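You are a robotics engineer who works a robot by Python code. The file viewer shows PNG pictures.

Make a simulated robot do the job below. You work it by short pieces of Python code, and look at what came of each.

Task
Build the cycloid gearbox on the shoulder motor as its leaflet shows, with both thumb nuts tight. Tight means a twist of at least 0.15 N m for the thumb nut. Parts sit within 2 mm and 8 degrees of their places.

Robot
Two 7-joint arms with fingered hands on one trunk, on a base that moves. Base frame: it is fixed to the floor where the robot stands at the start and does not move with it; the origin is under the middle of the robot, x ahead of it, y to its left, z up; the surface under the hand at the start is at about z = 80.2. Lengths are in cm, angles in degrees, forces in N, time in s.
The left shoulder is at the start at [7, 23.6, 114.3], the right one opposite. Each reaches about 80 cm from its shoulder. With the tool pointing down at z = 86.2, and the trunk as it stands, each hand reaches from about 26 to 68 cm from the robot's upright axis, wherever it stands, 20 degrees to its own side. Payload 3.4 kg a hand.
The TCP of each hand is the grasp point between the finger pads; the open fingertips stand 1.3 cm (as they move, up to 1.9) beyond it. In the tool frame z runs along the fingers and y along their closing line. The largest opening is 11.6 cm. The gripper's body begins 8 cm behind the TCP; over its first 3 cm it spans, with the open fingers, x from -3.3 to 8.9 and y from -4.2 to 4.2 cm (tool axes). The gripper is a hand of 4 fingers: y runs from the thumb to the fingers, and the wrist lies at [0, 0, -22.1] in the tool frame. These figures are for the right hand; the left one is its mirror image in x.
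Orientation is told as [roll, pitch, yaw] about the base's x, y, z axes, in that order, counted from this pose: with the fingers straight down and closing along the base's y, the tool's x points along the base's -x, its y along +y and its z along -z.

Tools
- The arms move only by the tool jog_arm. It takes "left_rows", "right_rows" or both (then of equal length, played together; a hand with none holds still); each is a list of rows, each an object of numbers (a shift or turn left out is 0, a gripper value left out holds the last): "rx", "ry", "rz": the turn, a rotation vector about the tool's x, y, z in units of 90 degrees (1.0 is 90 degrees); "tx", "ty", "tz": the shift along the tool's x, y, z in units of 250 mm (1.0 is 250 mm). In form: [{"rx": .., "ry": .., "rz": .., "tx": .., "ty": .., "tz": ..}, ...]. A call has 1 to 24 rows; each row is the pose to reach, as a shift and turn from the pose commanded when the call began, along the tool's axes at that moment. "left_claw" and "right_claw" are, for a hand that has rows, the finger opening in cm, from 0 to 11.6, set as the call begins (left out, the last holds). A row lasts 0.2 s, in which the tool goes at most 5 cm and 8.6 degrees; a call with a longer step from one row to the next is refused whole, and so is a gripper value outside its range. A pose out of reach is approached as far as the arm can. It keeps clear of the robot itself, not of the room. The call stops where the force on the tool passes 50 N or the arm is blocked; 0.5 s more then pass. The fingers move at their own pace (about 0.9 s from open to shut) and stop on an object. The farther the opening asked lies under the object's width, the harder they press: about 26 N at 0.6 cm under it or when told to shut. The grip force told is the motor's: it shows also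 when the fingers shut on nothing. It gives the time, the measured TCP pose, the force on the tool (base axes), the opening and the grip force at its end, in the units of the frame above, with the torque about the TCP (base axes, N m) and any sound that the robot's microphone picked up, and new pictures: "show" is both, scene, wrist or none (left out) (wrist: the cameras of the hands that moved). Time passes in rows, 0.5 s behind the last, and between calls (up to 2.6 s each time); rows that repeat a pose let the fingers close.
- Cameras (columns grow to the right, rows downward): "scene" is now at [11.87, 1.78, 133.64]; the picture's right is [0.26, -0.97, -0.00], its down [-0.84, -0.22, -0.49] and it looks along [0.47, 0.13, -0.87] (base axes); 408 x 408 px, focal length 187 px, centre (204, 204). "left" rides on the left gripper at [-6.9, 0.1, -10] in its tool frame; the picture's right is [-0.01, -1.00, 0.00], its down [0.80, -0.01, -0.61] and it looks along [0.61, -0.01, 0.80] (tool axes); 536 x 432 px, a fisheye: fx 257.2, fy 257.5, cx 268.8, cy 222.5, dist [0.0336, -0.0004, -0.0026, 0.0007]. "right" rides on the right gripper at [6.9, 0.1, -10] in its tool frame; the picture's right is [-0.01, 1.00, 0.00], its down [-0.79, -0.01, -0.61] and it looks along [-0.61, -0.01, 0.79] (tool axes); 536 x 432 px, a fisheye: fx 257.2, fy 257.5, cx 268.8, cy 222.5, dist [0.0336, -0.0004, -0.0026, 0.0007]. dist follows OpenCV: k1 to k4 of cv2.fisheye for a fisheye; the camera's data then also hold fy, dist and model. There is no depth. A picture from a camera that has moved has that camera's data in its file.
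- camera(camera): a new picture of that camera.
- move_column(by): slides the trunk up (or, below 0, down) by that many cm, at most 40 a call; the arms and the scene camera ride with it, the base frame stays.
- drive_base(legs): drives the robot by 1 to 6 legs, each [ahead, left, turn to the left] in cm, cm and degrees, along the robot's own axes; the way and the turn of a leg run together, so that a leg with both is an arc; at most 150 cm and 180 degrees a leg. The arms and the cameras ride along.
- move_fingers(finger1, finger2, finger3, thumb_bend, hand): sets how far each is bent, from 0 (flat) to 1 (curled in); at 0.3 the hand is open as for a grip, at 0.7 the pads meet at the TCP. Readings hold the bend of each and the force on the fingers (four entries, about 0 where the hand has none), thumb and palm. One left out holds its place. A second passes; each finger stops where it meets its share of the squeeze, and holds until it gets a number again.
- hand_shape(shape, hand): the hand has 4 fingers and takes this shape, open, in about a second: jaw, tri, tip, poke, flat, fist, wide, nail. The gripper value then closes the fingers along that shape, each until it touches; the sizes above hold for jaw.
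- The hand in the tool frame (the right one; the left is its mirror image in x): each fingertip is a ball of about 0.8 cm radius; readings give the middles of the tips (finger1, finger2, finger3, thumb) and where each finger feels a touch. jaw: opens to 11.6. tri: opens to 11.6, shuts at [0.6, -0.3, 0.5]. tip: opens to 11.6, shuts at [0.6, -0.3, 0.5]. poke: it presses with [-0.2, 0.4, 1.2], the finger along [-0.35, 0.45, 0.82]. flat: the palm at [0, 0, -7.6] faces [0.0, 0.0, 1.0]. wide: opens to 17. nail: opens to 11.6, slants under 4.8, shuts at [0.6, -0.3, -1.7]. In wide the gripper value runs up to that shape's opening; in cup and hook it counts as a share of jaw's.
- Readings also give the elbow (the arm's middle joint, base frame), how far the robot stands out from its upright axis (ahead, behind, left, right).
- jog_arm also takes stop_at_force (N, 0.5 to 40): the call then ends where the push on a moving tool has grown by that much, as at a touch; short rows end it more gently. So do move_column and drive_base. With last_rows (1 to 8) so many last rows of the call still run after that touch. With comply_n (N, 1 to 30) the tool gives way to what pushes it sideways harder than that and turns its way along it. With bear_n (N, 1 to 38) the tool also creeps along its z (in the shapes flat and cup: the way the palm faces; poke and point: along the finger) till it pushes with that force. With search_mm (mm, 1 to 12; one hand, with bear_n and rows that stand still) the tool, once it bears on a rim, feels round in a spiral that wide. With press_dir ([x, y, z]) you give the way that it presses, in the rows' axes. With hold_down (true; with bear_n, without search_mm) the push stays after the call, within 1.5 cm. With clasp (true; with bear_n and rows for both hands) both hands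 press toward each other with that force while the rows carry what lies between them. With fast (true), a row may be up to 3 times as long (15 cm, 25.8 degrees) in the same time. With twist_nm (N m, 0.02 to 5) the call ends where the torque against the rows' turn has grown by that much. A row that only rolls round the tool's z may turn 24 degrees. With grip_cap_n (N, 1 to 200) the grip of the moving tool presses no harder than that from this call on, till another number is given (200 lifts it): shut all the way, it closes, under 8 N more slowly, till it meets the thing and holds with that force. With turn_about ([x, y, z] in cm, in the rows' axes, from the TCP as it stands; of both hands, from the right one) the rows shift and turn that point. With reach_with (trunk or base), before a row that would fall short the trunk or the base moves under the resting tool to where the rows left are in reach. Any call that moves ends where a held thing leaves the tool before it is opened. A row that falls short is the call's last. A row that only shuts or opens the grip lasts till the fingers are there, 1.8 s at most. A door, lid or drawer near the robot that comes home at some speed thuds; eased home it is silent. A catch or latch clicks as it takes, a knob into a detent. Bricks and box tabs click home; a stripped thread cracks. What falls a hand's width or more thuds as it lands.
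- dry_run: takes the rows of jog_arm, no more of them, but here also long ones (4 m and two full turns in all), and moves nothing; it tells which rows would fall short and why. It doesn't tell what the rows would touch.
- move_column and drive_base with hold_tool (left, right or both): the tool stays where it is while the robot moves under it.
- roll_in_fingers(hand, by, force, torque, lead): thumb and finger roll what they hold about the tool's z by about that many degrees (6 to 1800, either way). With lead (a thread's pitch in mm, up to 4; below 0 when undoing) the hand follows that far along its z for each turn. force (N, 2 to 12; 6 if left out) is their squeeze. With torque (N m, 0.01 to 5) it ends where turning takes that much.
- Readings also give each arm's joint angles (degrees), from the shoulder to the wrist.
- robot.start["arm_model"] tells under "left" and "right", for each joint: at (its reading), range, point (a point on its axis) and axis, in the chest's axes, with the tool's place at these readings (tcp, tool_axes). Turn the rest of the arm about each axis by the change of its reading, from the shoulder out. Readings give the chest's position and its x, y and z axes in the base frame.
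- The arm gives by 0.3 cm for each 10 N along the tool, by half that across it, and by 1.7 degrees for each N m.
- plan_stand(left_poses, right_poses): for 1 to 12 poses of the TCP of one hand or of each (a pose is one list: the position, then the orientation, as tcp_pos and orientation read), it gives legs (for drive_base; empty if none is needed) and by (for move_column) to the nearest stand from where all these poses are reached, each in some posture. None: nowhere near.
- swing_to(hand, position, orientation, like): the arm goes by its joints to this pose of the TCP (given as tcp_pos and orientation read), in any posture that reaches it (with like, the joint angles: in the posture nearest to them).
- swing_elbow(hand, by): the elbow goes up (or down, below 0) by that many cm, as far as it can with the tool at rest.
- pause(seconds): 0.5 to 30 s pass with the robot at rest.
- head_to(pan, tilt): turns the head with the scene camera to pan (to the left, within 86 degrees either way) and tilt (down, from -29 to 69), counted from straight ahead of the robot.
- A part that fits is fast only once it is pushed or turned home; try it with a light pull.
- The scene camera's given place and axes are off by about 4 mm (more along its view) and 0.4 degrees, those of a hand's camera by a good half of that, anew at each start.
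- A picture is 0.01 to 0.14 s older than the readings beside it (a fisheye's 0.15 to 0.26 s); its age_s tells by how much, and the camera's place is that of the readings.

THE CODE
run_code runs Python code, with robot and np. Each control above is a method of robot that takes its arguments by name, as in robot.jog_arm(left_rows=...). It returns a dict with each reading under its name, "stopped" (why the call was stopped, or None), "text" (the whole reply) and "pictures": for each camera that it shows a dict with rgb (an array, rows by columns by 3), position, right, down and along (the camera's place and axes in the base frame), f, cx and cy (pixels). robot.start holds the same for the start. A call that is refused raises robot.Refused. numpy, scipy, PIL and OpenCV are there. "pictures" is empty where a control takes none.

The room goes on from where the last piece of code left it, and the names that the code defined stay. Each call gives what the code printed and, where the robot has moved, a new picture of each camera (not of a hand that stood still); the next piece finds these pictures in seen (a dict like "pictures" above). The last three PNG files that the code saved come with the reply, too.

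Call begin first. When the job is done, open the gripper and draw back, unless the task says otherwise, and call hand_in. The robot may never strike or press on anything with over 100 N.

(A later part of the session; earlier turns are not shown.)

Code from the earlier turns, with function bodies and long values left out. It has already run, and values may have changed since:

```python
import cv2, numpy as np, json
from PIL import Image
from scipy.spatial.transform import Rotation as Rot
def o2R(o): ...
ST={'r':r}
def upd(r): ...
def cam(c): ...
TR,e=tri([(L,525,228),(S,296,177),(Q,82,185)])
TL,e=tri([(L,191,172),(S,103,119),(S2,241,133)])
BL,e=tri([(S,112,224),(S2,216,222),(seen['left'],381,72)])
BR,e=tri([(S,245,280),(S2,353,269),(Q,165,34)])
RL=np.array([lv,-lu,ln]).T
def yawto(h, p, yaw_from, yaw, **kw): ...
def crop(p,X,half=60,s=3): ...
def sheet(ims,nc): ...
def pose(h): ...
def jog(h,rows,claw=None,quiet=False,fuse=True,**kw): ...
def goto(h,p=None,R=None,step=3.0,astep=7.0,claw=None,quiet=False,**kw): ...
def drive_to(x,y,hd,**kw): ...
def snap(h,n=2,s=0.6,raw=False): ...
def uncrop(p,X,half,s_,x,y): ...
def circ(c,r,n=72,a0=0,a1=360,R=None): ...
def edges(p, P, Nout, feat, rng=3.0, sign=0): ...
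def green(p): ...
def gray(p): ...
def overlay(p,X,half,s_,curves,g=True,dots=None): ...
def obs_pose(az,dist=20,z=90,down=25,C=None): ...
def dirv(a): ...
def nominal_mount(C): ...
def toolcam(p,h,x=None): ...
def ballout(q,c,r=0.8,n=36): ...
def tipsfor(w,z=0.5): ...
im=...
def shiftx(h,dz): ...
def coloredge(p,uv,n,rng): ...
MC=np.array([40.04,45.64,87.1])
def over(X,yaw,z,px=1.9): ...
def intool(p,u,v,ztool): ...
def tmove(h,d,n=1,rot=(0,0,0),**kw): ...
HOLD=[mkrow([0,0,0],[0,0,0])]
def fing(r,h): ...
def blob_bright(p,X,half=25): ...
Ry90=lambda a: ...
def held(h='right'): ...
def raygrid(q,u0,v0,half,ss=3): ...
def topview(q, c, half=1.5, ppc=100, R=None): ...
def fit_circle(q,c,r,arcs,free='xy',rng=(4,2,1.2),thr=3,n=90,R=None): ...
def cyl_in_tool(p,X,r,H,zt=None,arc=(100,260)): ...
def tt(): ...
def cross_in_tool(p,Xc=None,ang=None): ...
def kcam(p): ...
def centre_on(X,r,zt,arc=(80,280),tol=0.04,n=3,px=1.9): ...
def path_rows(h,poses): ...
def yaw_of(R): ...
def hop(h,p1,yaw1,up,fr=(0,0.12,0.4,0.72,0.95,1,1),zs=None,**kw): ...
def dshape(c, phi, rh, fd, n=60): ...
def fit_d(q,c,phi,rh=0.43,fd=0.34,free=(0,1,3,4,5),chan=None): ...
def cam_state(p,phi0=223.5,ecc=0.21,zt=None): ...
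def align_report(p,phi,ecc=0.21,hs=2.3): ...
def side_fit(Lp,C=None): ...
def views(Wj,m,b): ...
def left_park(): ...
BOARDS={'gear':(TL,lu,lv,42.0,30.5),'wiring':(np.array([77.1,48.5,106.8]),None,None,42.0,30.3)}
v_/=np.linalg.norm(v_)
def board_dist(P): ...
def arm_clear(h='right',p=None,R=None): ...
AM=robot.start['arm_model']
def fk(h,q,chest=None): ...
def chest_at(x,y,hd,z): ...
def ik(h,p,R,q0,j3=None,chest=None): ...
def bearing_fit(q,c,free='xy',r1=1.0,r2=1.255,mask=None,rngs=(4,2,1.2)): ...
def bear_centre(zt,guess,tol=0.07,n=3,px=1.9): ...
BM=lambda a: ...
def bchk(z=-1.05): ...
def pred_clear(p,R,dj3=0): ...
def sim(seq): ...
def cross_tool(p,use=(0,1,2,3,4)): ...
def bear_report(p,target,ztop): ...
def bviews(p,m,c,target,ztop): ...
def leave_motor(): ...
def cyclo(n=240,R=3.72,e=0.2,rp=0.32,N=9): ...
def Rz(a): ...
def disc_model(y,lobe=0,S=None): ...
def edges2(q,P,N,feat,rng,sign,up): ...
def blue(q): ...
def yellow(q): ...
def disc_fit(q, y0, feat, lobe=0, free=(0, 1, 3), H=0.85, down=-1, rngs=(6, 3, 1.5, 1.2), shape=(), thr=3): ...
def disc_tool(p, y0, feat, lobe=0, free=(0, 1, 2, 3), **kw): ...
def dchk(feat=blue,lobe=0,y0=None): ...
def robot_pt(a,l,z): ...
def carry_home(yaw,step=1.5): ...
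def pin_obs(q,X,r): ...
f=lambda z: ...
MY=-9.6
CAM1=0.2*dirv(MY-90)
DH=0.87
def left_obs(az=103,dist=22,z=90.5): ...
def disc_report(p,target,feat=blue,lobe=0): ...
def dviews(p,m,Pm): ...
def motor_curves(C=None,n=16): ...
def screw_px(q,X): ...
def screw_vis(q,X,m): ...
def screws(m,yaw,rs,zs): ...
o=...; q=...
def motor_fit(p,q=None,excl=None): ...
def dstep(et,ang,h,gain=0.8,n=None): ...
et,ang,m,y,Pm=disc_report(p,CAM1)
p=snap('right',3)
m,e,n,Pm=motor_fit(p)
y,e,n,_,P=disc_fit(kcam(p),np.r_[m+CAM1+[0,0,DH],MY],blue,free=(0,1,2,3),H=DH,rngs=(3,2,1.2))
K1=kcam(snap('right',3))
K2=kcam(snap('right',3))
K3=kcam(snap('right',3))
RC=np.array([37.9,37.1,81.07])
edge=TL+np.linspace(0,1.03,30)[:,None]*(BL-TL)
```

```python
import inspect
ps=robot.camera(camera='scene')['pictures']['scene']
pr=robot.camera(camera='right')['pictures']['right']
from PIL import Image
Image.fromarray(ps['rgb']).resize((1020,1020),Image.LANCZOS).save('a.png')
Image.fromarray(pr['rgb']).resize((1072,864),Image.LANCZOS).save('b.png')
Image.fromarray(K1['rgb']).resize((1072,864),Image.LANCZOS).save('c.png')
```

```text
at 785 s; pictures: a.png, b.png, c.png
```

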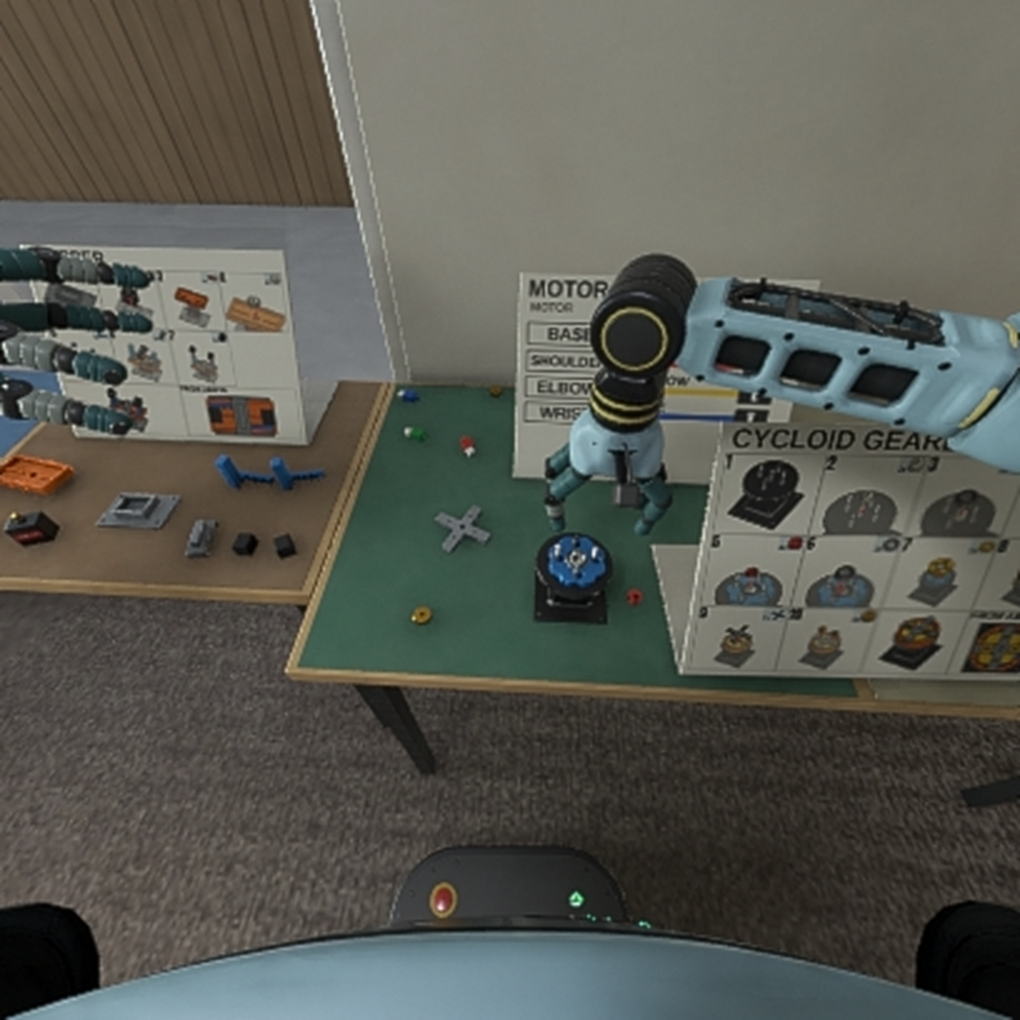

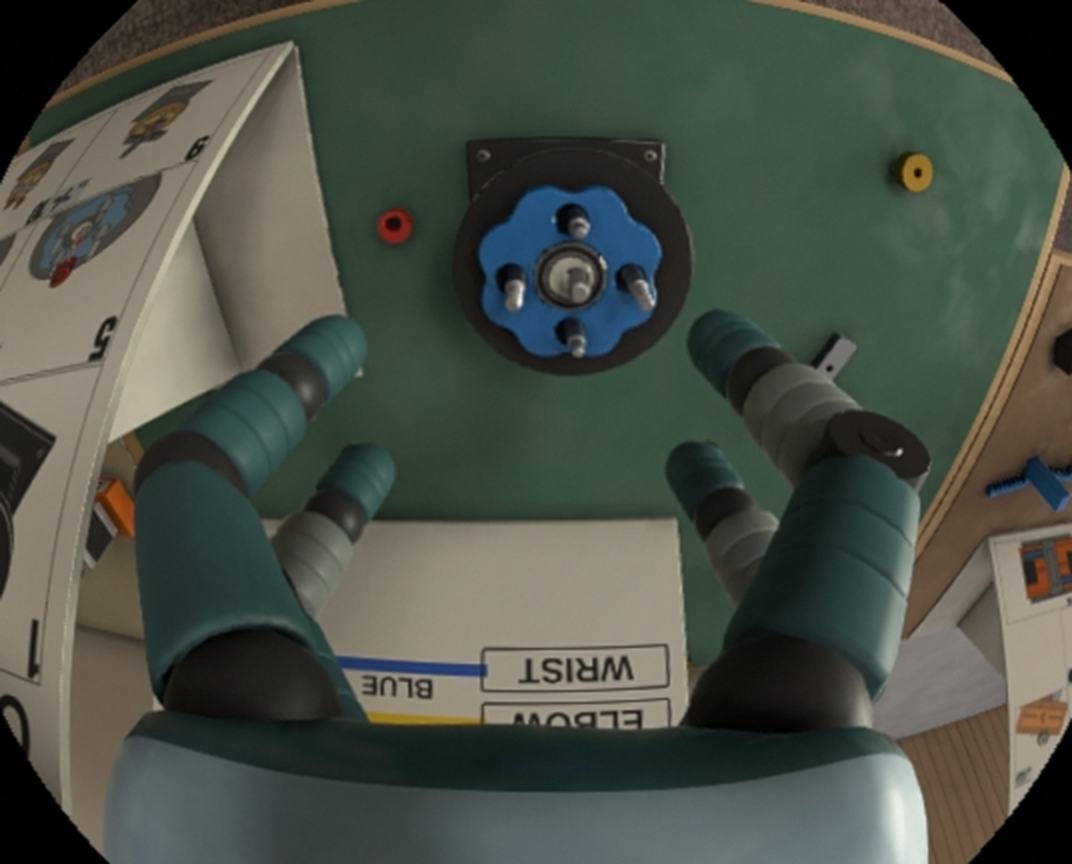

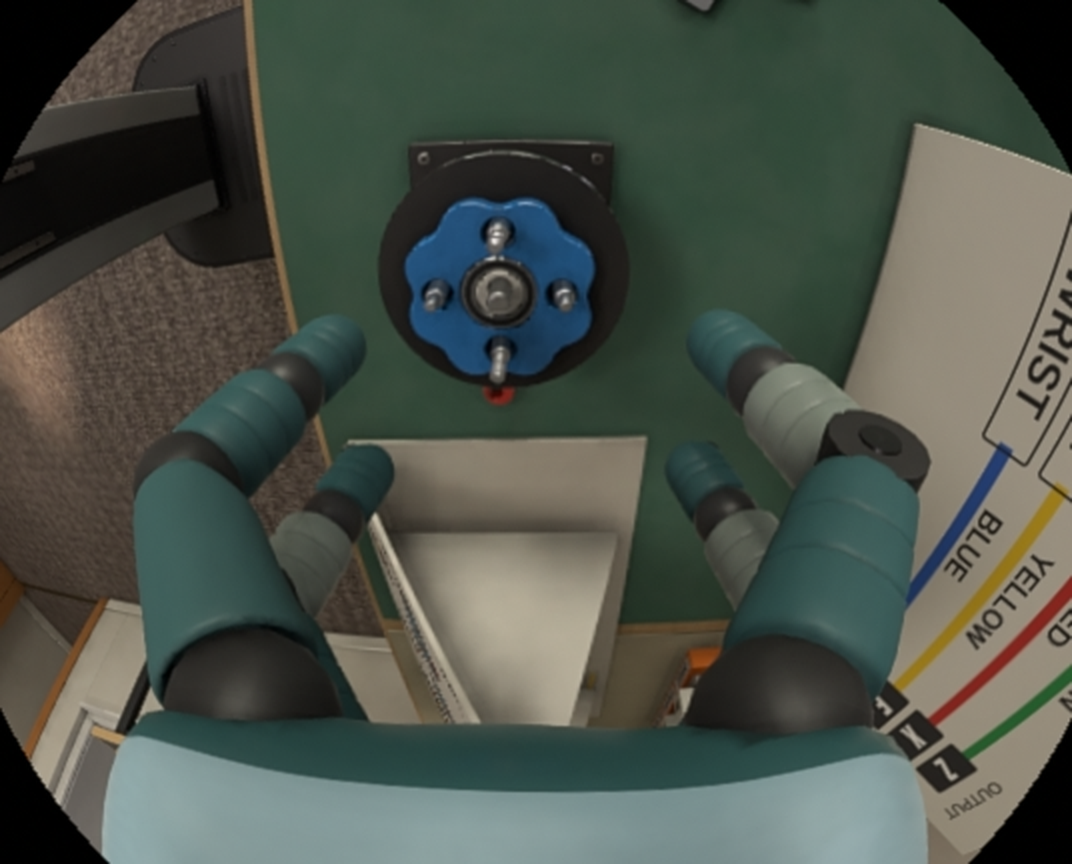

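```python
print(BOARDS, TL,TR,BL,BR, RC)
def hand_spheres(h,shape='nail',op=3.0,block=True):
    s_=1 if h=='right' else -1; S=[]
    zb=-1.75 if shape=='nail' else 0.5
    yb=op/2+(1.3 if shape=='nail' else 0.8)
    b=np.array([2.55,-7.5]); t=np.array([yb,zb]); L1,L2=4.4,5.0; d=np.linalg.norm(t-b); a=(L1**2-L2**2+d*d)/(2*d); hh=np.sqrt(max(L1**2-a*a,0)); e=(t-b)/d
    k=b+a*e+hh*np.array([e[1],-e[0]])
    for x in(1.9,-1.9):
        for sy in(1,-1):
            for w in np.linspace(0,1,5): q=b+(k-b)*w; S.append([x,sy*q[0],q[1],1.1])
            for w in np.linspace(0.2,1,5): q=k+(t-k)*w; S.append([x,sy*q[0],q[1],0.95-0.15*w])
    for x in np.linspace(-3,3,5):
        for y in np.linspace(-3.9,3.9,6):
            for z in(-7.9,-10,-12.2): S.append([x,y,z,0.3])
    for x in(5.5,7,8.6):
        for y in(-1.2,0,1.2):
            for z in(-9.4,-10.7,-12.2): S.append([x*s_,y,z,0.3])
    if block:
        for y in(-1.2,1.2):
            for z in(-9,-11.5): S.append([-4.2*s_,y,z,0.3])
    for z in(-14,-16,-18): S.append([0,0,z,2.8])
    S.append([0,0,-22.1,5.0])
    return np.array(S),k
Um=Rz(MY)
def boxd(P,lo,hi): return np.linalg.norm(np.maximum(0,np.maximum(lo-P,P-hi)),axis=1)
def cyld(P,c,r,z0,z1): return np.hypot(np.maximum(0,np.hypot(P[:,0]-c[0],P[:,1]-c[1])-r),np.maximum(0,np.maximum(z0-P[:,2],P[:,2]-z1)))
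def env_d(P):
    Q=(P-np.array([MC[0],MC[1],0]))@Um
    m=np.min([boxd(Q,np.array([-3,-3,80]),np.array([3,3,86.4])),boxd(Q,np.array([-4.75,-4.75,80]),np.array([4.75,4.75,80.85])),cyld(Q,(0,0),4.77,86.3,87.1),cyld(Q,(0,0),3.6,87,88),cyld(Q,(0,0),2.6,87,90.6)],axis=0)
    out={'motor':m}
    for k,(o,u,v,W,Hh) in BOARDS.items():
        d=P-o; a=np.clip(d@u,0,W); b=np.clip(d@v,0,Hh); out[k]=np.linalg.norm(d-a[:,None]*u-b[:,None]*v,axis=1)-0.3
    return out
def clear(S,p,R):
    P=S[:,:3]@R.T+p; return {k:float((v-S[:,3]).min().round(2)) for k,v in env_d(P).items()}
def pinch_pose(h,X,yaw,ty,tx,px,zc=-1.6):
    R=o2R([0,0,yaw])@Rot.from_euler('yx',[ty,tx],degrees=True).as_matrix()
    return np.array(X)-R@np.array([px,0,zc]),R
X=np.array([37.9,37.1,81.05])
for shape,zc in(('nail',-1.7),('tip',0.5)):
  S,k=hand_spheres('left',shape); print(shape,'knuckle',k)
  for px in(1.9,-1.9):
    res=[]
    for yaw in range(-360,0,5):
        for ty in range(0,31,3):
            for tx in(-4,0,4):
                best=None
                for sg in(1,-1):
                    p,R=pinch_pose('left',X,yaw,sg*ty,tx,px,zc)
                    if (R@[-px,0,0])[2]<-1e-6: continue
                    c=clear(S,p,R); c2=clear(S,p+[0,0,1.1],R); res.append((min(min(c.values()),min(c2.values())),yaw,sg*ty,tx,c))
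    res.sort(key=lambda a:-a[0]); print(px); [print('  ',a) for a in res[:4]]; [print('  tx0',a) for a in [b for b in res if b[3]==0][:3]]
```

```text
{'gear': (array([ 41.922,  32.454, 106.673]), array([-0.137, -0.991,  0.001]), array([-0.501,  0.068, -0.863]), 42.0, 30.5), 'wiring': (array([ 77.1,  48.5, 106.8]), array([-0.162, -0.987,  0.   ]), array([-0.484,  0.079, -0.871]), 42.3, 30.5)} [ 41.922  32.454 106.673] [ 36.319  -9.117 106.733] [27.227 34.733 81.087] [21.319 -6.963 81.142] [37.9  37.1  81.07]
nail knuckle [ 6.346 -5.275]
1.9
   (0.44, -75, -9, 4, {'motor': 0.44, 'gear': 0.56, 'wiring': 13.81})
   (0.36, -80, -9, 4, {'motor': 0.44, 'gear': 0.47, 'wiring': 13.85})
   (0.35, -105, -12, 4, {'motor': 0.44, 'gear': 0.78, 'wiring': 14.34})
   (0.26, -70, -9, 0, {'motor': 0.27, 'gear': 0.26, 'wiring': 14.18})
  tx0 (0.26, -70, -9, 0, {'motor': 0.27, 'gear': 0.26, 'wiring': 14.18})
  tx0 (0.16, -75, -9, 0, {'motor': 0.58, 'gear': 0.27, 'wiring': 14.18})
  tx0 (0.11, -100, -12, 0, {'motor': 0.37, 'gear': 0.43, 'wiring': 14.71})
-1.9
   (-0.01, -245, 9, 0, {'motor': -0.01, 'gear': 0.23, 'wiring': 14.24})
   (-0.1, -245, 9, 4, {'motor': 0.17, 'gear': 0.01, 'wiring': 14.61})
   (-0.12, -240, 9, 4, {'motor': -0.0, 'gear': -0.12, 'wiring': 14.7})
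   (-0.13, -250, 9, 0, {'motor': -0.13, 'gear': 0.26, 'wiring': 14.18})
  tx0 (-0.01, -245, 9, 0, {'motor': -0.01, 'gear': 0.23, 'wiring': 14.24})
  tx0 (-0.13, -250, 9, 0, {'motor': -0.13, 'gear': 0.26, 'wiring': 14.18})
  tx0 (-0.21, -320, 12, 0, {'motor': -0.21, 'gear': 0.53, 'wiring': 15.73})
tip knuckle [ 4.892 -3.775]
1.9
   (0.9, -90, -15, 4, {'motor': 0.97, 'gear': 1.18, 'wiring': 15.82})
   (0.74, -85, -15, 4, {'motor': 0.74, 'gear': 1.06, 'wiring': 15.7})
   (0.59, -95, -12, 4, {'motor': 1.59, 'gear': 0.83, 'wiring': 15.93})
   (0.54, -90, -18, 4, {'motor': 0.54, 'gear': 1.21, 'wiring': 15.9})
  tx0 (0.38, -85, -15, 0, {'motor': 0.79, 'gear': 0.68, 'wiring': 16.14})
  tx0 (0.35, -80, -15, 0, {'motor': 0.55, 'gear': 0.5, 'wiring': 16.05})
  tx0 (0.28, -90, -12, 0, {'motor': 1.42, 'gear': 0.38, 'wiring': 16.17})
-1.9
   (0.43, -315, 12, 0, {'motor': 0.46, 'gear': 0.93, 'wiring': 16.69})
   (0.36, -310, 15, -4, {'motor': 0.36, 'gear': 1.36, 'wiring': 16.08})
   (0.33, -310, 12, -4, {'motor': 0.41, 'gear': 0.33, 'wiring': 16.2})
   (0.23, -320, 9, 4, {'motor': 0.38, 'gear': 0.23, 'wiring': 17.35})
  tx0 (0.43, -315, 12, 0, {'motor': 0.46, 'gear': 0.93, 'wiring': 16.69})
  tx0 (0.16, -320, 12, 0, {'motor': 0.16, 'gear': 0.75, 'wiring': 16.88})
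  tx0 (0.15, -315, 15, 0, {'motor': 0.15, 'gear': 1.43, 'wiring': 16.55})
at 785 s; pictures: none, as the robot has not moved
```

```python
def limiting(S,p,R):
    P=S[:,:3]@R.T+p; return {k:(float((v-S[:,3]).min().round(2)),S[(v-S[:,3]).argmin(),:3].round(1).tolist()) for k,v in env_d(P).items() if k!='wiring'}
for shape,zc in(('nail',-1.7),('tip',0.5)):
  S,k=hand_spheres('left',shape,2.7)
  for tx in(0,4,8,12,16):
    res=[]
    for yaw in range(-130,-50,3):
        for ty in range(-30,0,2):
            p,R=pinch_pose('left',X+[0,0,1.6*np.sin(np.radians(tx))],yaw,ty,tx,1.9,zc)
            c=clear(S,p,R); c2=clear(S,p+[0,0,1.1],R); res.append((min(min(c.values()),min(c2.values())),yaw,ty,tx))
    res.sort(key=lambda a:-a[0]); a=res[0]; p,R=pinch_pose('left',X+[0,0,1.6*np.sin(np.radians(tx))],*a[1:],1.9,zc); print(shape,a,limiting(S,p,R),limiting(S,p+[0,0,1.1],R),R[:,2])
r=robot.hand_shape(shape='poke',hand='left'); upd(r); print(r['left_fingertips'],r['left_bend'])
r=robot.hand_shape(shape='tip',hand='left'); upd(r); print(r['left_fingertips'],r['left_bend'])
r=robot.hand_shape(shape='poke',hand='left'); upd(r); print(r['left_fingertips'],r['left_bend'])
```

```text
nail (0.2, -73, -10, 0) {'motor': (0.35, [3.0, 3.9, -7.9]), 'gear': (0.61, [0.0, 0.0, -22.1])} {'motor': (0.86, [1.9, 3.5, -6.9]), 'gear': (0.2, [-3.0, -3.9, -12.2])} [ 0.051 -0.166 -0.985]
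nail (0.46, -76, -10, 4) {'motor': (0.46, [4.2, 1.2, -9.0]), 'gear': (0.89, [0.0, 0.0, -22.1])} {'motor': (0.85, [3.0, 3.9, -7.9]), 'gear': (0.46, [-3.0, -3.9, -12.2])} [-0.025 -0.185 -0.982]
nail (0.6, -106, -12, 8) {'motor': (0.67, [4.2, -1.2, -9.0]), 'gear': (0.83, [-1.9, -6.3, -5.2])} {'motor': (1.53, [4.2, -1.2, -9.0]), 'gear': (0.6, [-1.9, -6.3, -5.2])} [-0.188 -0.162 -0.969]
nail (0.68, -109, -12, 12) {'motor': (0.8, [4.2, -1.2, -9.0]), 'gear': (0.91, [0.0, 0.0, -22.1])} {'motor': (1.65, [4.2, -1.2, -9.0]), 'gear': (0.68, [0.0, 0.0, -22.1])} [-0.26  -0.13  -0.957]
nail (0.84, -118, -14, 16) {'motor': (0.84, [4.2, -1.2, -9.0]), 'gear': (1.35, [0.0, 0.0, -22.1])} {'motor': (1.74, [1.9, -3.5, -6.9]), 'gear': (0.88, [-8.6, -1.2, -12.2])} [-0.35  -0.088 -0.933]
tip (0.5, -82, -16, 0) {'motor': (0.52, [1.9, 3.1, -6.6]), 'gear': (0.71, [-3.0, -3.9, -10.0])} {'motor': (0.85, [1.9, 3.7, -5.6]), 'gear': (0.5, [-5.5, -1.2, -12.2])} [ 0.038 -0.273 -0.961]
tip (0.82, -91, -14, 4) {'motor': (1.15, [4.2, 1.2, -9.0]), 'gear': (1.02, [-3.0, -3.9, -10.0])} {'motor': (1.17, [4.2, 1.2, -9.0]), 'gear': (0.82, [-3.0, -3.9, -7.9])} [-0.072 -0.241 -0.968]
tip (1.03, -94, -16, 8) {'motor': (1.03, [4.2, 1.2, -9.0]), 'gear': (1.53, [-1.9, -4.8, -3.7])} {'motor': (1.03, [4.2, 1.2, -9.0]), 'gear': (1.05, [-1.9, -4.8, -3.7])} [-0.153 -0.266 -0.952]
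tip (1.27, -88, -12, 12) {'motor': (1.37, [4.2, 1.2, -9.0]), 'gear': (1.54, [-3.0, -3.9, -12.2])} {'motor': (1.39, [4.2, 1.2, -9.0]), 'gear': (1.27, [-3.0, -3.9, -10.0])} [-0.196 -0.215 -0.957]
tip (1.52, -85, -10, 16) {'motor': (1.52, [1.9, 3.1, -6.6]), 'gear': (2.03, [-3.0, -3.9, -12.2])} {'motor': (1.59, [4.2, 1.2, -9.0]), 'gear': (1.59, [-3.0, -3.9, -12.2])} [-0.255 -0.197 -0.947]
[[-1.96, 1.15, -1.69], [1.9, 1.2, -1.71], [1.91, -1.09, -1.89], [-0.32, 0.3, 0.63]] [0.72, 0.73, 0.74, 0.26]
[[-1.92, 6.51, 0.49], [1.9, 6.34, 0.53], [1.87, -6.39, 0.44], [-1.86, -6.39, 0.53]] [0.31, 0.31, 0.31, 0.3]
[[-1.83, 1.19, -1.8], [1.9, 1.13, -1.81], [1.91, -1.14, -1.83], [-0.18, 0.24, 0.6]] [0.73, 0.74, 0.73, 0.26]
at 789 s; pictures: scene, left
```

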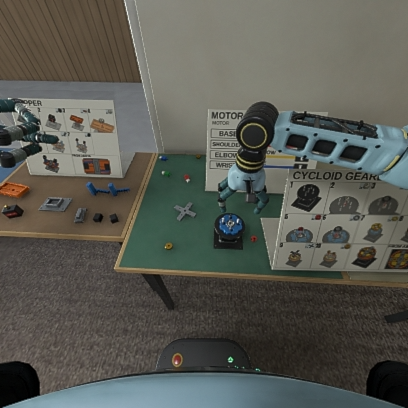

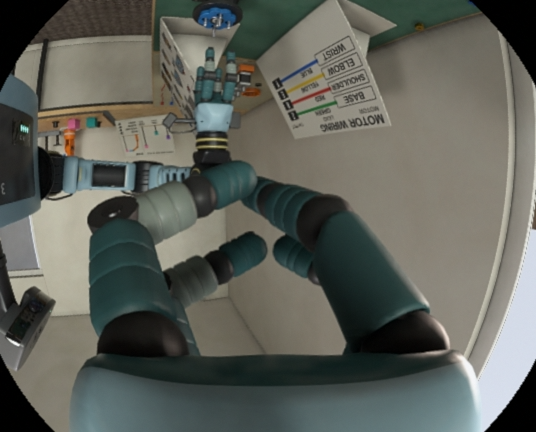

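```python
def poke_spheres(h):
    s_=1 if h=='right' else -1
    S,k=hand_spheres(h,'nail',-0.3); keep=~((np.abs(S[:,0]-1.9*s_)<1e-6)&(S[:,1]<0)&(S[:,3]>0.5)&(S[:,3]<1.2)); S=S[keep].tolist()
    b=np.array([1.9*s_,-2.55,-7.5]); t=np.array([0.2*s_,0.25,0.6]); k=t-5*np.array([-0.35*s_,0.5,0.79])
    for w in np.linspace(0,1,5): S.append(list(b+(k-b)*w)+[1.1])
    for w in np.linspace(0.2,1,5): S.append(list(k+(t-k)*w)+[0.95-0.15*w])
    return np.array(S),t
S,tp=poke_spheres('left'); uu=dirv(MY); vv=dirv(MY+90)
res=[]
for yaw in range(-360,0,10):
    for ty in range(-40,41,5):
        for tx in range(-40,41,5):
            R=o2R([0,0,yaw])@Rot.from_euler('yx',[ty,tx],degrees=True).as_matrix()
            if R[0,2]<-0.42 or R[2,2]>-0.7: continue
            m=9
            for du,dz in((-2.1,0),(-2.1,1.1),(1,0),(4,0),(7,0)):
                p=X+du*uu+[0,0,dz]-R@tp; m=min(m,min(clear(S,p,R).values()))
                if m<0.8: break
            res.append((m,yaw,ty,tx,R[:,2].round(2)))
res.sort(key=lambda a:-a[0])
seen_=set()
for a in res:
    if a[1] in seen_ or a[0]<1.2: continue
    seen_.add(a[1]); print(a)
```

```text
(2.14, -100, 30, 35, array([-0.4 ,  0.58, -0.71]))
(1.54, -90, 35, 30, array([-0.41,  0.57, -0.71]))
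(1.47, -120, 15, 40, array([-0.41,  0.53, -0.74]))
(1.29, -320, 0, -40, array([-0.41,  0.49, -0.77]))
at 789 s; pictures: none, as the robot has not moved
```

```python
r=robot.hand_shape(shape='jaw',hand='left'); upd(r)
goto('right',[20,44,101],quiet=True); goto('right',[14,27,102],quiet=True); arm_clear('right')
RL=o2R([0,0,-92])@Rot.from_euler('yx',[-15,5],degrees=True).as_matrix()
PF=X+[0,0,0.15]-RL@np.array([1.9,0,0.5]); SL,_=hand_spheres('left','tip',2.9)
W=[(10,10,22),(11,6,10),(11,0,3),(5,0,1.3),(0,0,1.3),(0,0,0)]
def wp(w): return PF+w[0]*uu+w[1]*vv+[0,0,w[2]]
for a,b in zip(W[:-1],W[1:]):
    cs=[clear(SL,wp(np.array(a)+(np.array(b)-a)*t),RL) for t in np.linspace(0,1,12)]; print(a,b,{k:min(c[k] for c in cs) for k in cs[0]})
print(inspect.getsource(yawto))
goto('left',[40,76,108],[0,0,104],claw=2.9,quiet=True)
yawto('left',[42,66,104],-256,-92,quiet=True)
print(ST['r']['left_joint angles'],pose('left'),wp(W[0]))
```

```text
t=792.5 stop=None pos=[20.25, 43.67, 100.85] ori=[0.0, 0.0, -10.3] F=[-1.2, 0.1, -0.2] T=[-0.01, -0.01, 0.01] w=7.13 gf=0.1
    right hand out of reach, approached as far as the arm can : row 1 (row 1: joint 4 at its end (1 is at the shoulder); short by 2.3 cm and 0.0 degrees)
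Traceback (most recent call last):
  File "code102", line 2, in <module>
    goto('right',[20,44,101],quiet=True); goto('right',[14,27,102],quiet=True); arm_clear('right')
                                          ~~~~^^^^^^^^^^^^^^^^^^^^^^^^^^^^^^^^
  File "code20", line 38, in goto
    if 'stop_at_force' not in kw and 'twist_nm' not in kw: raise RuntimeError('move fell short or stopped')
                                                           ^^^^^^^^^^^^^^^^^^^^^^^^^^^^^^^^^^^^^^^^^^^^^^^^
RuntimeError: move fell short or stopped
at 793 s; pictures: scene, right, left
```

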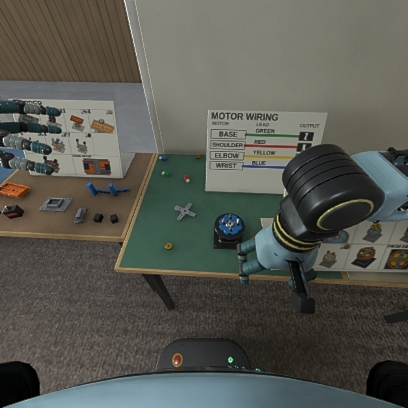

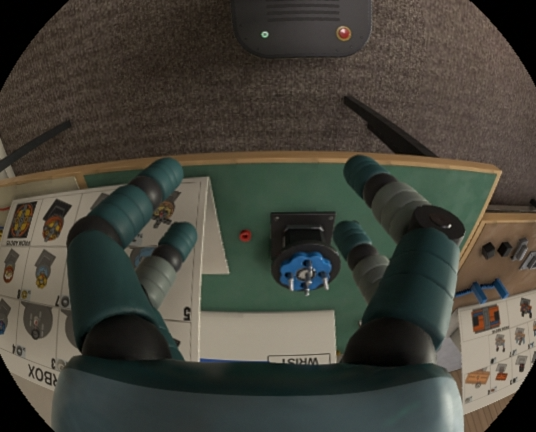

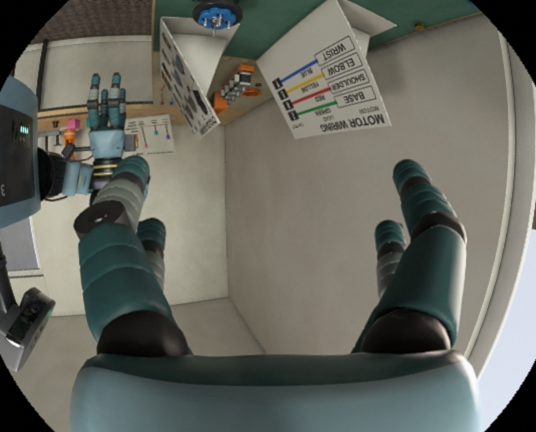

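```python
goto('right',[26,36,104],quiet=True); goto('right',[22,18,104],quiet=True); arm_clear('right')
RL=o2R([0,0,-92])@Rot.from_euler('yx',[-15,5],degrees=True).as_matrix()
PF=X+[0,0,0.15]-RL@np.array([1.9,0,0.5]); SL,_=hand_spheres('left','tip',2.9)
W=[(10,10,22),(11,6,10),(11,0,3),(5,0,1.3),(0,0,1.3),(0,0,0)]
def wp(w): return PF+w[0]*uu+w[1]*vv+[0,0,w[2]]
for a,b in zip(W[:-1],W[1:]):
    cs=[clear(SL,wp(np.array(a)+(np.array(b)-a)*t),RL) for t in np.linspace(0,1,12)]; print(a,b,{k:min(c[k] for c in cs) for k in cs[0]})
goto('left',[40,76,108],[0,0,104],claw=2.9,quiet=True)
print(ST['r']['left_joint angles'],pose('left'),wp(W[0]),AM['left']['range'])
```

```text
elbow [ -4.76   7.38 115.65] forearm axis {'gear': 26.5, 'wiring': 52.7} hand axis {'gear': 18.6, 'wiring': 46.2} hand surface {'gear': 11.9, 'wiring': 39.7}
(10, 10, 22) (11, 6, 10) {'motor': 4.79, 'gear': 7.08, 'wiring': 10.86}
(11, 6, 10) (11, 0, 3) {'motor': 4.18, 'gear': 5.88, 'wiring': 7.45}
(11, 0, 3) (5, 0, 1.3) {'motor': 2.18, 'gear': 3.21, 'wiring': 7.45}
(5, 0, 1.3) (0, 0, 1.3) {'motor': 1.07, 'gear': 0.74, 'wiring': 11.84}
(0, 0, 1.3) (0, 0, 0) {'motor': 1.03, 'gear': 0.74, 'wiring': 15.84}
[112.4, 56.1, -89.3, 109.4, 108.2, -103.6, -103.7] (array([ 39.982,  75.871, 107.939]), array([[ 0.243, -0.97 ,  0.002],
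       [-0.97 , -0.243, -0.001],
       [ 0.002, -0.002, -1.   ]])) [ 49.453  43.584 104.171] [[-66.0, 170.0], [-23.0, 147.0], [-147.0, 147.0], [2.0, 144.0], [-164.0, 164.0], [-115.0, 115.0], [-172.0, 172.0]]
at 799 s; pictures: scene, right, left
```

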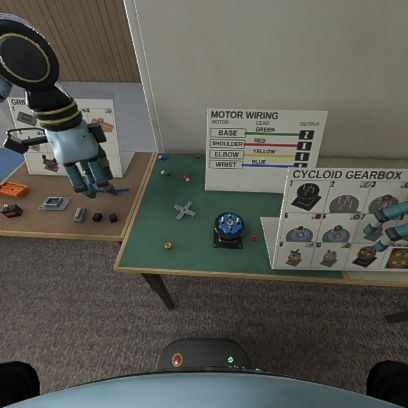

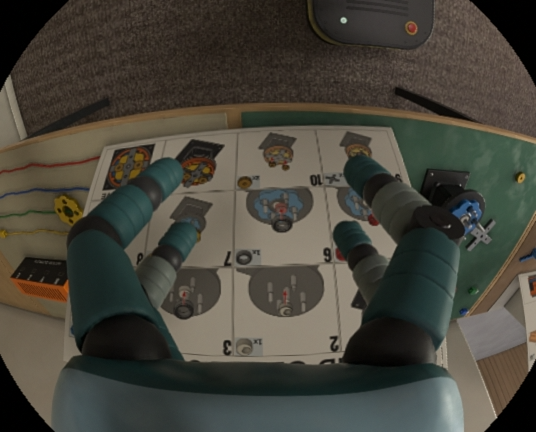

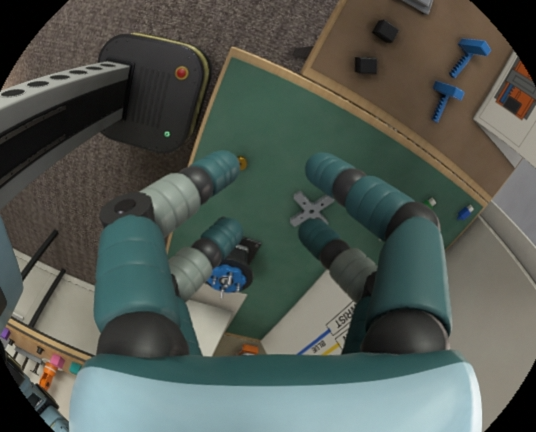

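```python
yawto('left',[44,60,104],-256,-92)
goto('left',wp(W[0]),RL,quiet=True)
goto('left',wp(W[1]),RL,step=2,quiet=True)
goto('left',wp((11,0,3.5)),RL,step=1.5)
print(ST['r']['left_joint angles'],ST['r']['left_elbow'],ST['r']['left_fingertips'],ST['r']['chest position'])
pL=snap('left',2); q=kcam(pL)
y,e,n=fit_circle(q,X,0.85,[(0,360)],'xy',rng=(8,3,1.2)); print(y,e,n)
o,u_,v_,W_,H_=BOARDS['gear']
im=overlay(q,X,170,3,[circ(y[:3],0.85,20),o+np.linspace(0,30.5,40)[:,None]*v_,circ([MC[0],MC[1],87.1],4.77,60)])
Image.fromarray(im).save('a.png')
```

```text
t=809.2 stop=None pos=[49.81, 41.1, 96.98] ori=[-4.9, -14.9, -90.7] F=[-0.6, -0.8, -0.4] T=[-0.01, 0.03, -0.02] w=2.81 gf=0.0
    left hand out of reach, approached as far as the arm can : row 5 (row 5: joint 2 at its end (1 is at the shoulder); short by 1.6 cm and 0.0 degrees)
Traceback (most recent call last):
  File "code104", line 3, in <module>
    goto('left',wp(W[1]),RL,step=2,quiet=True)
    ~~~~^^^^^^^^^^^^^^^^^^^^^^^^^^^^^^^^^^^^^^
  File "code20", line 38, in goto
    if 'stop_at_force' not in kw and 'twist_nm' not in kw: raise RuntimeError('move fell short or stopped')
                                                           ^^^^^^^^^^^^^^^^^^^^^^^^^^^^^^^^^^^^^^^^^^^^^^^^
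RuntimeError: move fell short or stopped
at 809 s; pictures: scene, left
```

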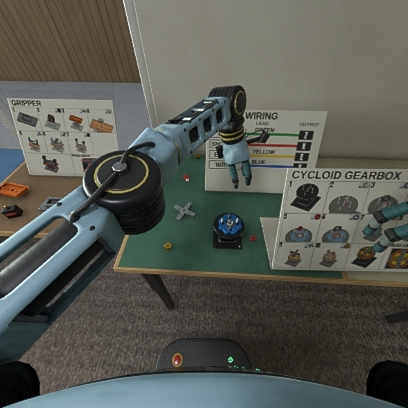

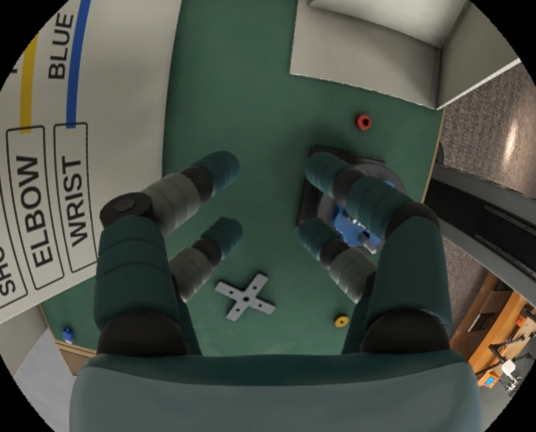

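```python
print(ST['r']['left_joint angles'],ST['r']['left_elbow'],ST['r']['chest position'])
q0=np.array(ST['r']['left_joint angles'])
for b in[(-4.5,58.7),(-4,48),(-2,44),(0,42),(-2,38)]:
    ch=chest_at(b[0],b[1],-6.5,116); print(b)
    for w in [(11,0,3),(0,0,0),(10,10,0)]:
        q,e=ik('left',wp(w),RL,q0,q0[2],ch); print('   ',w,q.round(0),round(e,2),fk('left',q,ch)[2][3].round(0))
```

```text
[94.2, -23.4, -96.1, 12.5, 112.9, -85.7, 40.6] [27.1, 65.49, 117.13] [-4.49, 58.59, 115.64]
(-4.5, 58.7)
    (11, 0, 3) [ 79. -23. -94.  23.  99. -68.  49.] 2.49 [ 27.  65. 111.]
    (0, 0, 0) [ 76. -15. -96.  50.  91. -67.  69.] 0.0 [ 29.  69. 109.]
    (10, 10, 0) [ 77. -16. -96.  22. 103. -71.  40.] 0.0 [ 29.  68. 110.]
(-4, 48)
    (11, 0, 3) [ 81.  -5. -96.  43. 102. -71.  51.] 0.0 [ 31.  62. 112.]
    (0, 0, 0) [ 76.  11. -96.  83.  86. -66.  77.] 0.0 [ 32.  70. 109.]
    (10, 10, 0) [ 79.  15. -96.  64.  98. -68.  50.] 0.0 [ 33.  72. 111.]
(-2, 44)
    (11, 0, 3) [ 82.   8. -96.  64.  98. -70.  59.] 0.0 [ 35.  65. 112.]
    (0, 0, 0) [ 76.  20. -96.  96.  83. -66.  80.] 0.0 [ 34.  70. 109.]
    (10, 10, 0) [ 79.  26. -96.  77.  96. -67.  54.] 0.0 [ 34.  73. 111.]
(0, 42)
    (11, 0, 3) [ 82.  15. -96.  75.  96. -69.  63.] 0.0 [ 37.  66. 112.]
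    (0, 0, 0) [ 75.  25. -96. 103.  80. -67.  83.] 0.0 [ 36.  71. 109.]
    (10, 10, 0) [ 78.  32. -96.  86.  94. -67.  56.] 0.0 [ 35.  74. 111.]
(-2, 38)
    (11, 0, 3) [ 82.  20. -96.  76.  97. -69.  58.] 0.0 [ 35.  64. 112.]
    (0, 0, 0) [ 75.  32. -96. 105.  83. -66.  77.] 0.0 [ 33.  70. 110.]
    (10, 10, 0) [ 78.  36. -96.  83.  96. -68.  49.] 0.0 [ 32.  72. 111.]
at 809 s; pictures: none, as the robot has not moved
```

```python
drive_to(-2.5,44,-6.5,hold_tool='left'); arm_clear('right')
goto('left',wp(W[1]),RL,step=2,quiet=True)
goto('left',wp((11,0,3.5)),RL,step=1.5)
print(ST['r']['left_joint angles'],ST['r']['left_elbow'],ST['r']['left_fingertips'],ST['r']['chest position'])
pL=snap('left',2); q=kcam(pL)
y,e,n=fit_circle(q,X,0.85,[(0,360)],'xy',rng=(8,3,1.2)); print(y,e,n)
o,u_,v_,W_,H_=BOARDS['gear']
im=overlay(q,X,170,3,[circ(y[:3],0.85,20),o+np.linspace(0,30.5,40)[:,None]*v_,circ([MC[0],MC[1],87.1],4.77,60)])
Image.fromarray(im).save('a.png')
```

```text
base [-2.42, 44.14, -6.3] None
   elbow [ -2.59  -6.68 115.78] forearm axis {'gear': 24.0, 'wiring': 49.9} hand axis {'gear': 15.0, 'wiring': 43.6} hand surface {'gear': 8.4, 'wiring': 37.3}
t=815.9 stop=None pos=[48.78, 33.46, 85.85] ori=[-5.4, -15.3, -90.5] F=[-0.4, -0.1, 0.2] T=[0.03, 0.01, -0.02] w=2.81 gf=0.1
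[84.8, 6.7, -98.8, 62.0, 102.6, -68.8, 57.2] [34.02, 64.39, 112.99] [[-1.9, 2.2, 0.5], [1.87, 2.18, 0.5], [1.9, -2.1, 0.51], [-1.86, -2.27, 0.5]] [-2.33, 44.18, 115.68]
[37.657 37.203 81.05   0.85 ] 0.3301468397101557 21
at 816 s; pictures: scene, right, left, a.png
```

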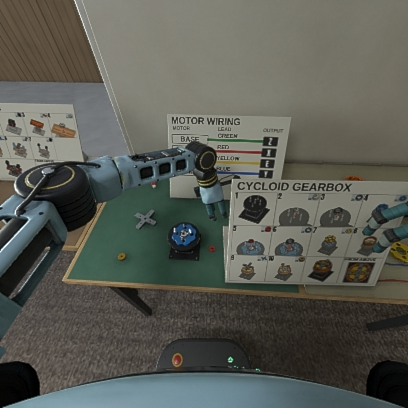

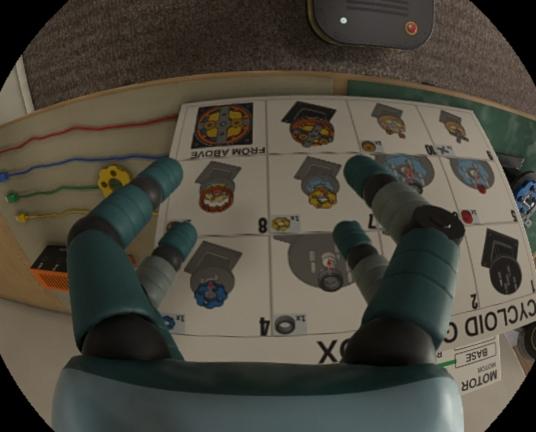

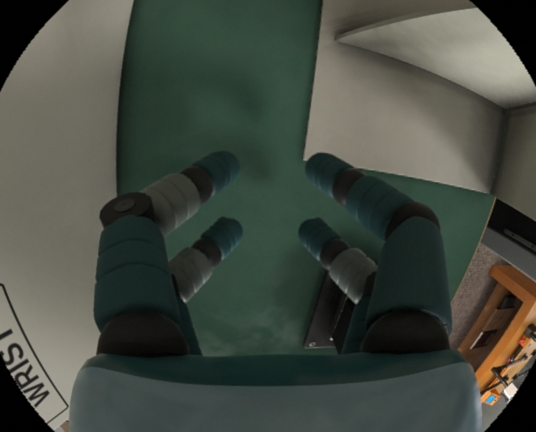

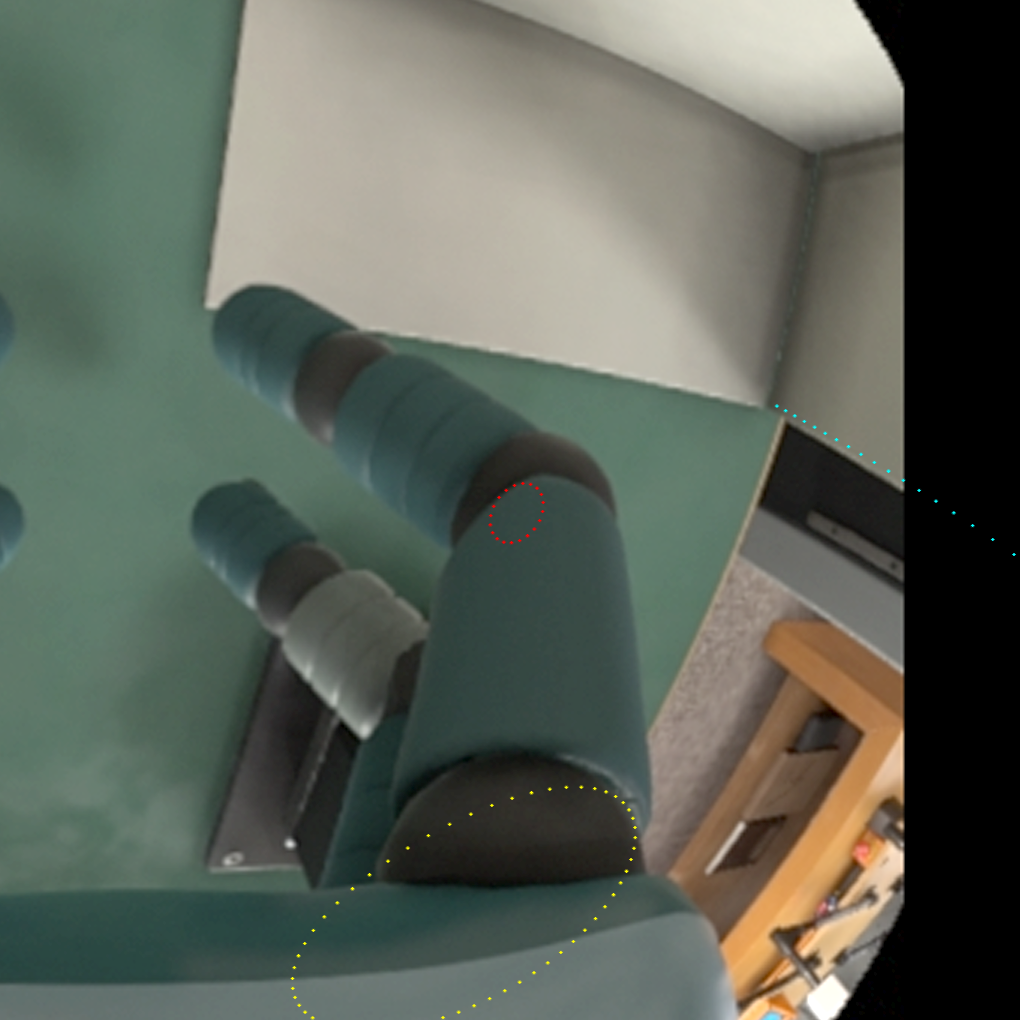

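```python
goto('left',wp((6,0,1.6)),RL,step=1.2,quiet=True)
r=goto('left',wp((2.0,0,1.4)),RL,step=0.5,stop_at_force=3)
print(r['left_finger forces'])
pL=snap('left',2); q=kcam(pL)
im=overlay(q,X,120,4,[circ(X,0.85,20),o+np.linspace(0,30.5,40)[:,None]*v_,circ([MC[0],MC[1],87.1],4.77,60)])
Image.fromarray(im).save('a.png')
ps=cam('scene'); Image.fromarray(crop(ps,X+[0,0,10],60,8)).save('b.png')
```

```text
t=820.2 stop=None pos=[39.94, 34.91, 83.69] ori=[-5.4, -15.2, -90.4] F=[-0.2, 0.0, 0.3] T=[0.02, 0.01, 0.02] w=2.81 gf=0.1
[0.1, 0.0, 0.0, 0.0, 0.1, 0.0]
at 821 s; pictures: scene, left, a.png, b.png
```

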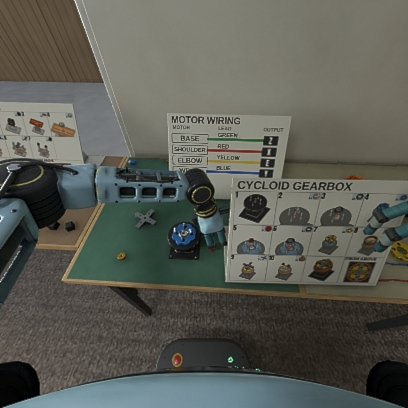

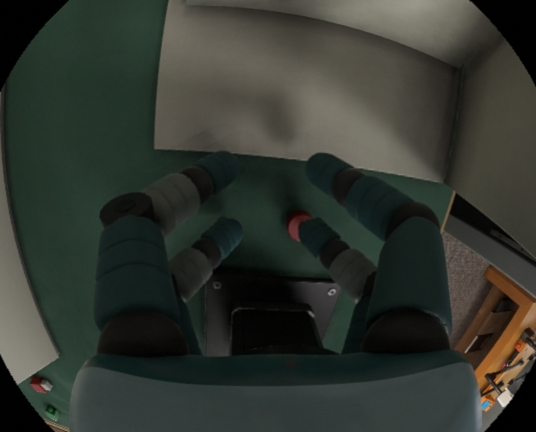

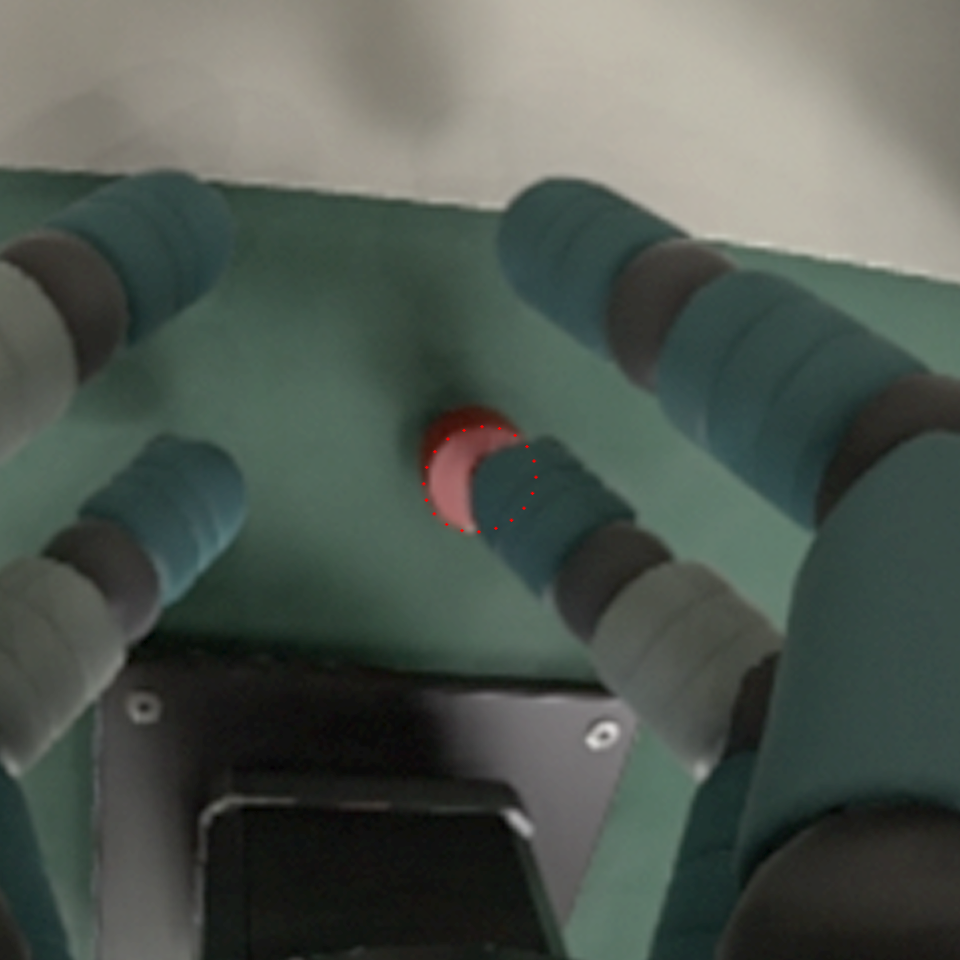

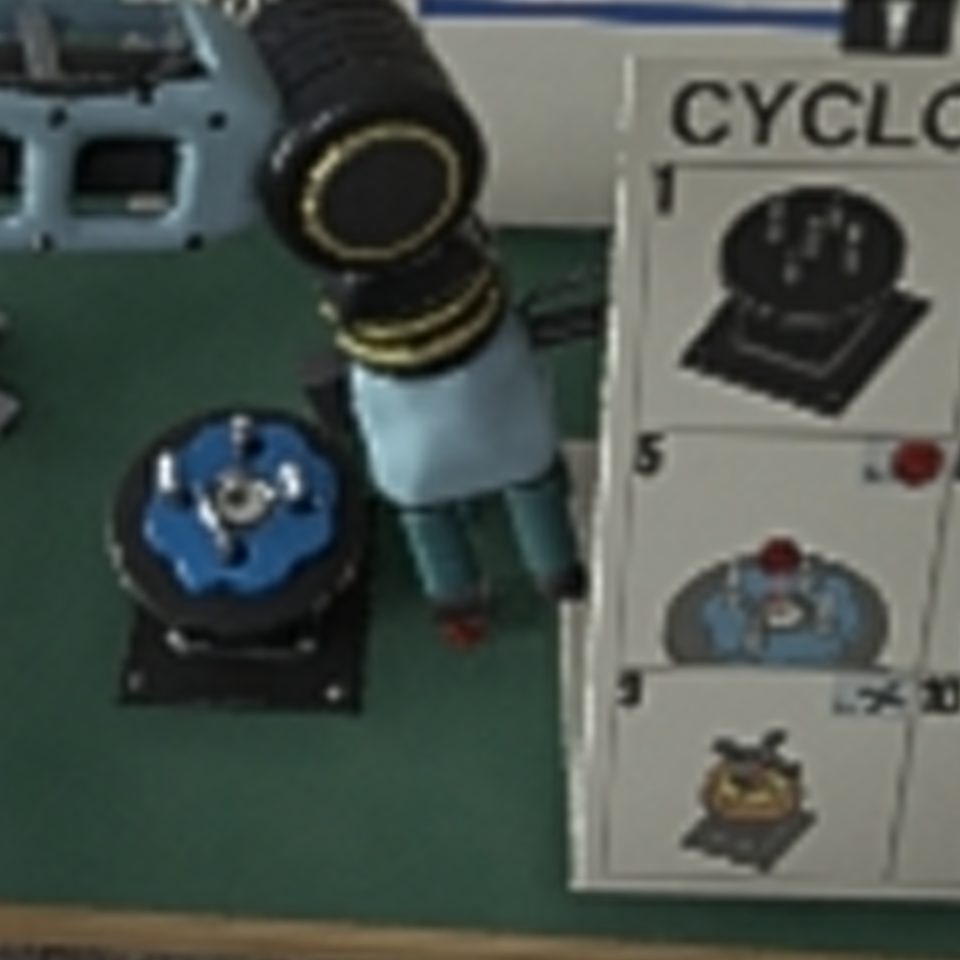

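```python
r=goto('left',wp((0.15,0,1.25)),RL,step=0.4,stop_at_force=3)
if not r['stopped']:
    r=goto('left',wp((0.1,0,0.12)),RL,step=0.3,stop_at_force=3)
print(r['left_finger forces'])
pL=snap('left',2); q=kcam(pL)
y,e,n=fit_circle(q,X,0.85,[(0,360)],'xy',rng=(3,2,1.2)); print(y,e,n,'in tool',pL['kR'].T@(y[:3]-pL['kp']))
im=overlay(q,X,80,6,[circ(X,0.85,20)])
Image.fromarray(im).save('a.png')
ps=cam('scene'); Image.fromarray(crop(ps,X+[0,0,10],60,8)).save('b.png')
```

```text
t=822.2 stop=None pos=[38.1, 35.34, 83.42] ori=[-5.2, -14.7, -90.6] F=[0.2, 0.6, 0.5] T=[-0.01, 0.04, -0.02] w=2.81 gf=0.1
t=823.5 stop=None pos=[38.09, 35.48, 82.32] ori=[-5.2, -14.7, -90.6] F=[-0.2, 0.5, 0.6] T=[0.03, -0.06, -0.01] w=2.85 gf=0.0
    left_touch : [None, [2.29, 2.39, 1.47], None, None]
[0.0, 1.0, 0.1, 0.1, 0.0, 0.1]
[37.888 36.971 81.05   0.85 ] 0.5624298945804169 89 in tool [ 1.838 -0.095  0.814]
at 824 s; pictures: scene, left, a.png, b.png
```

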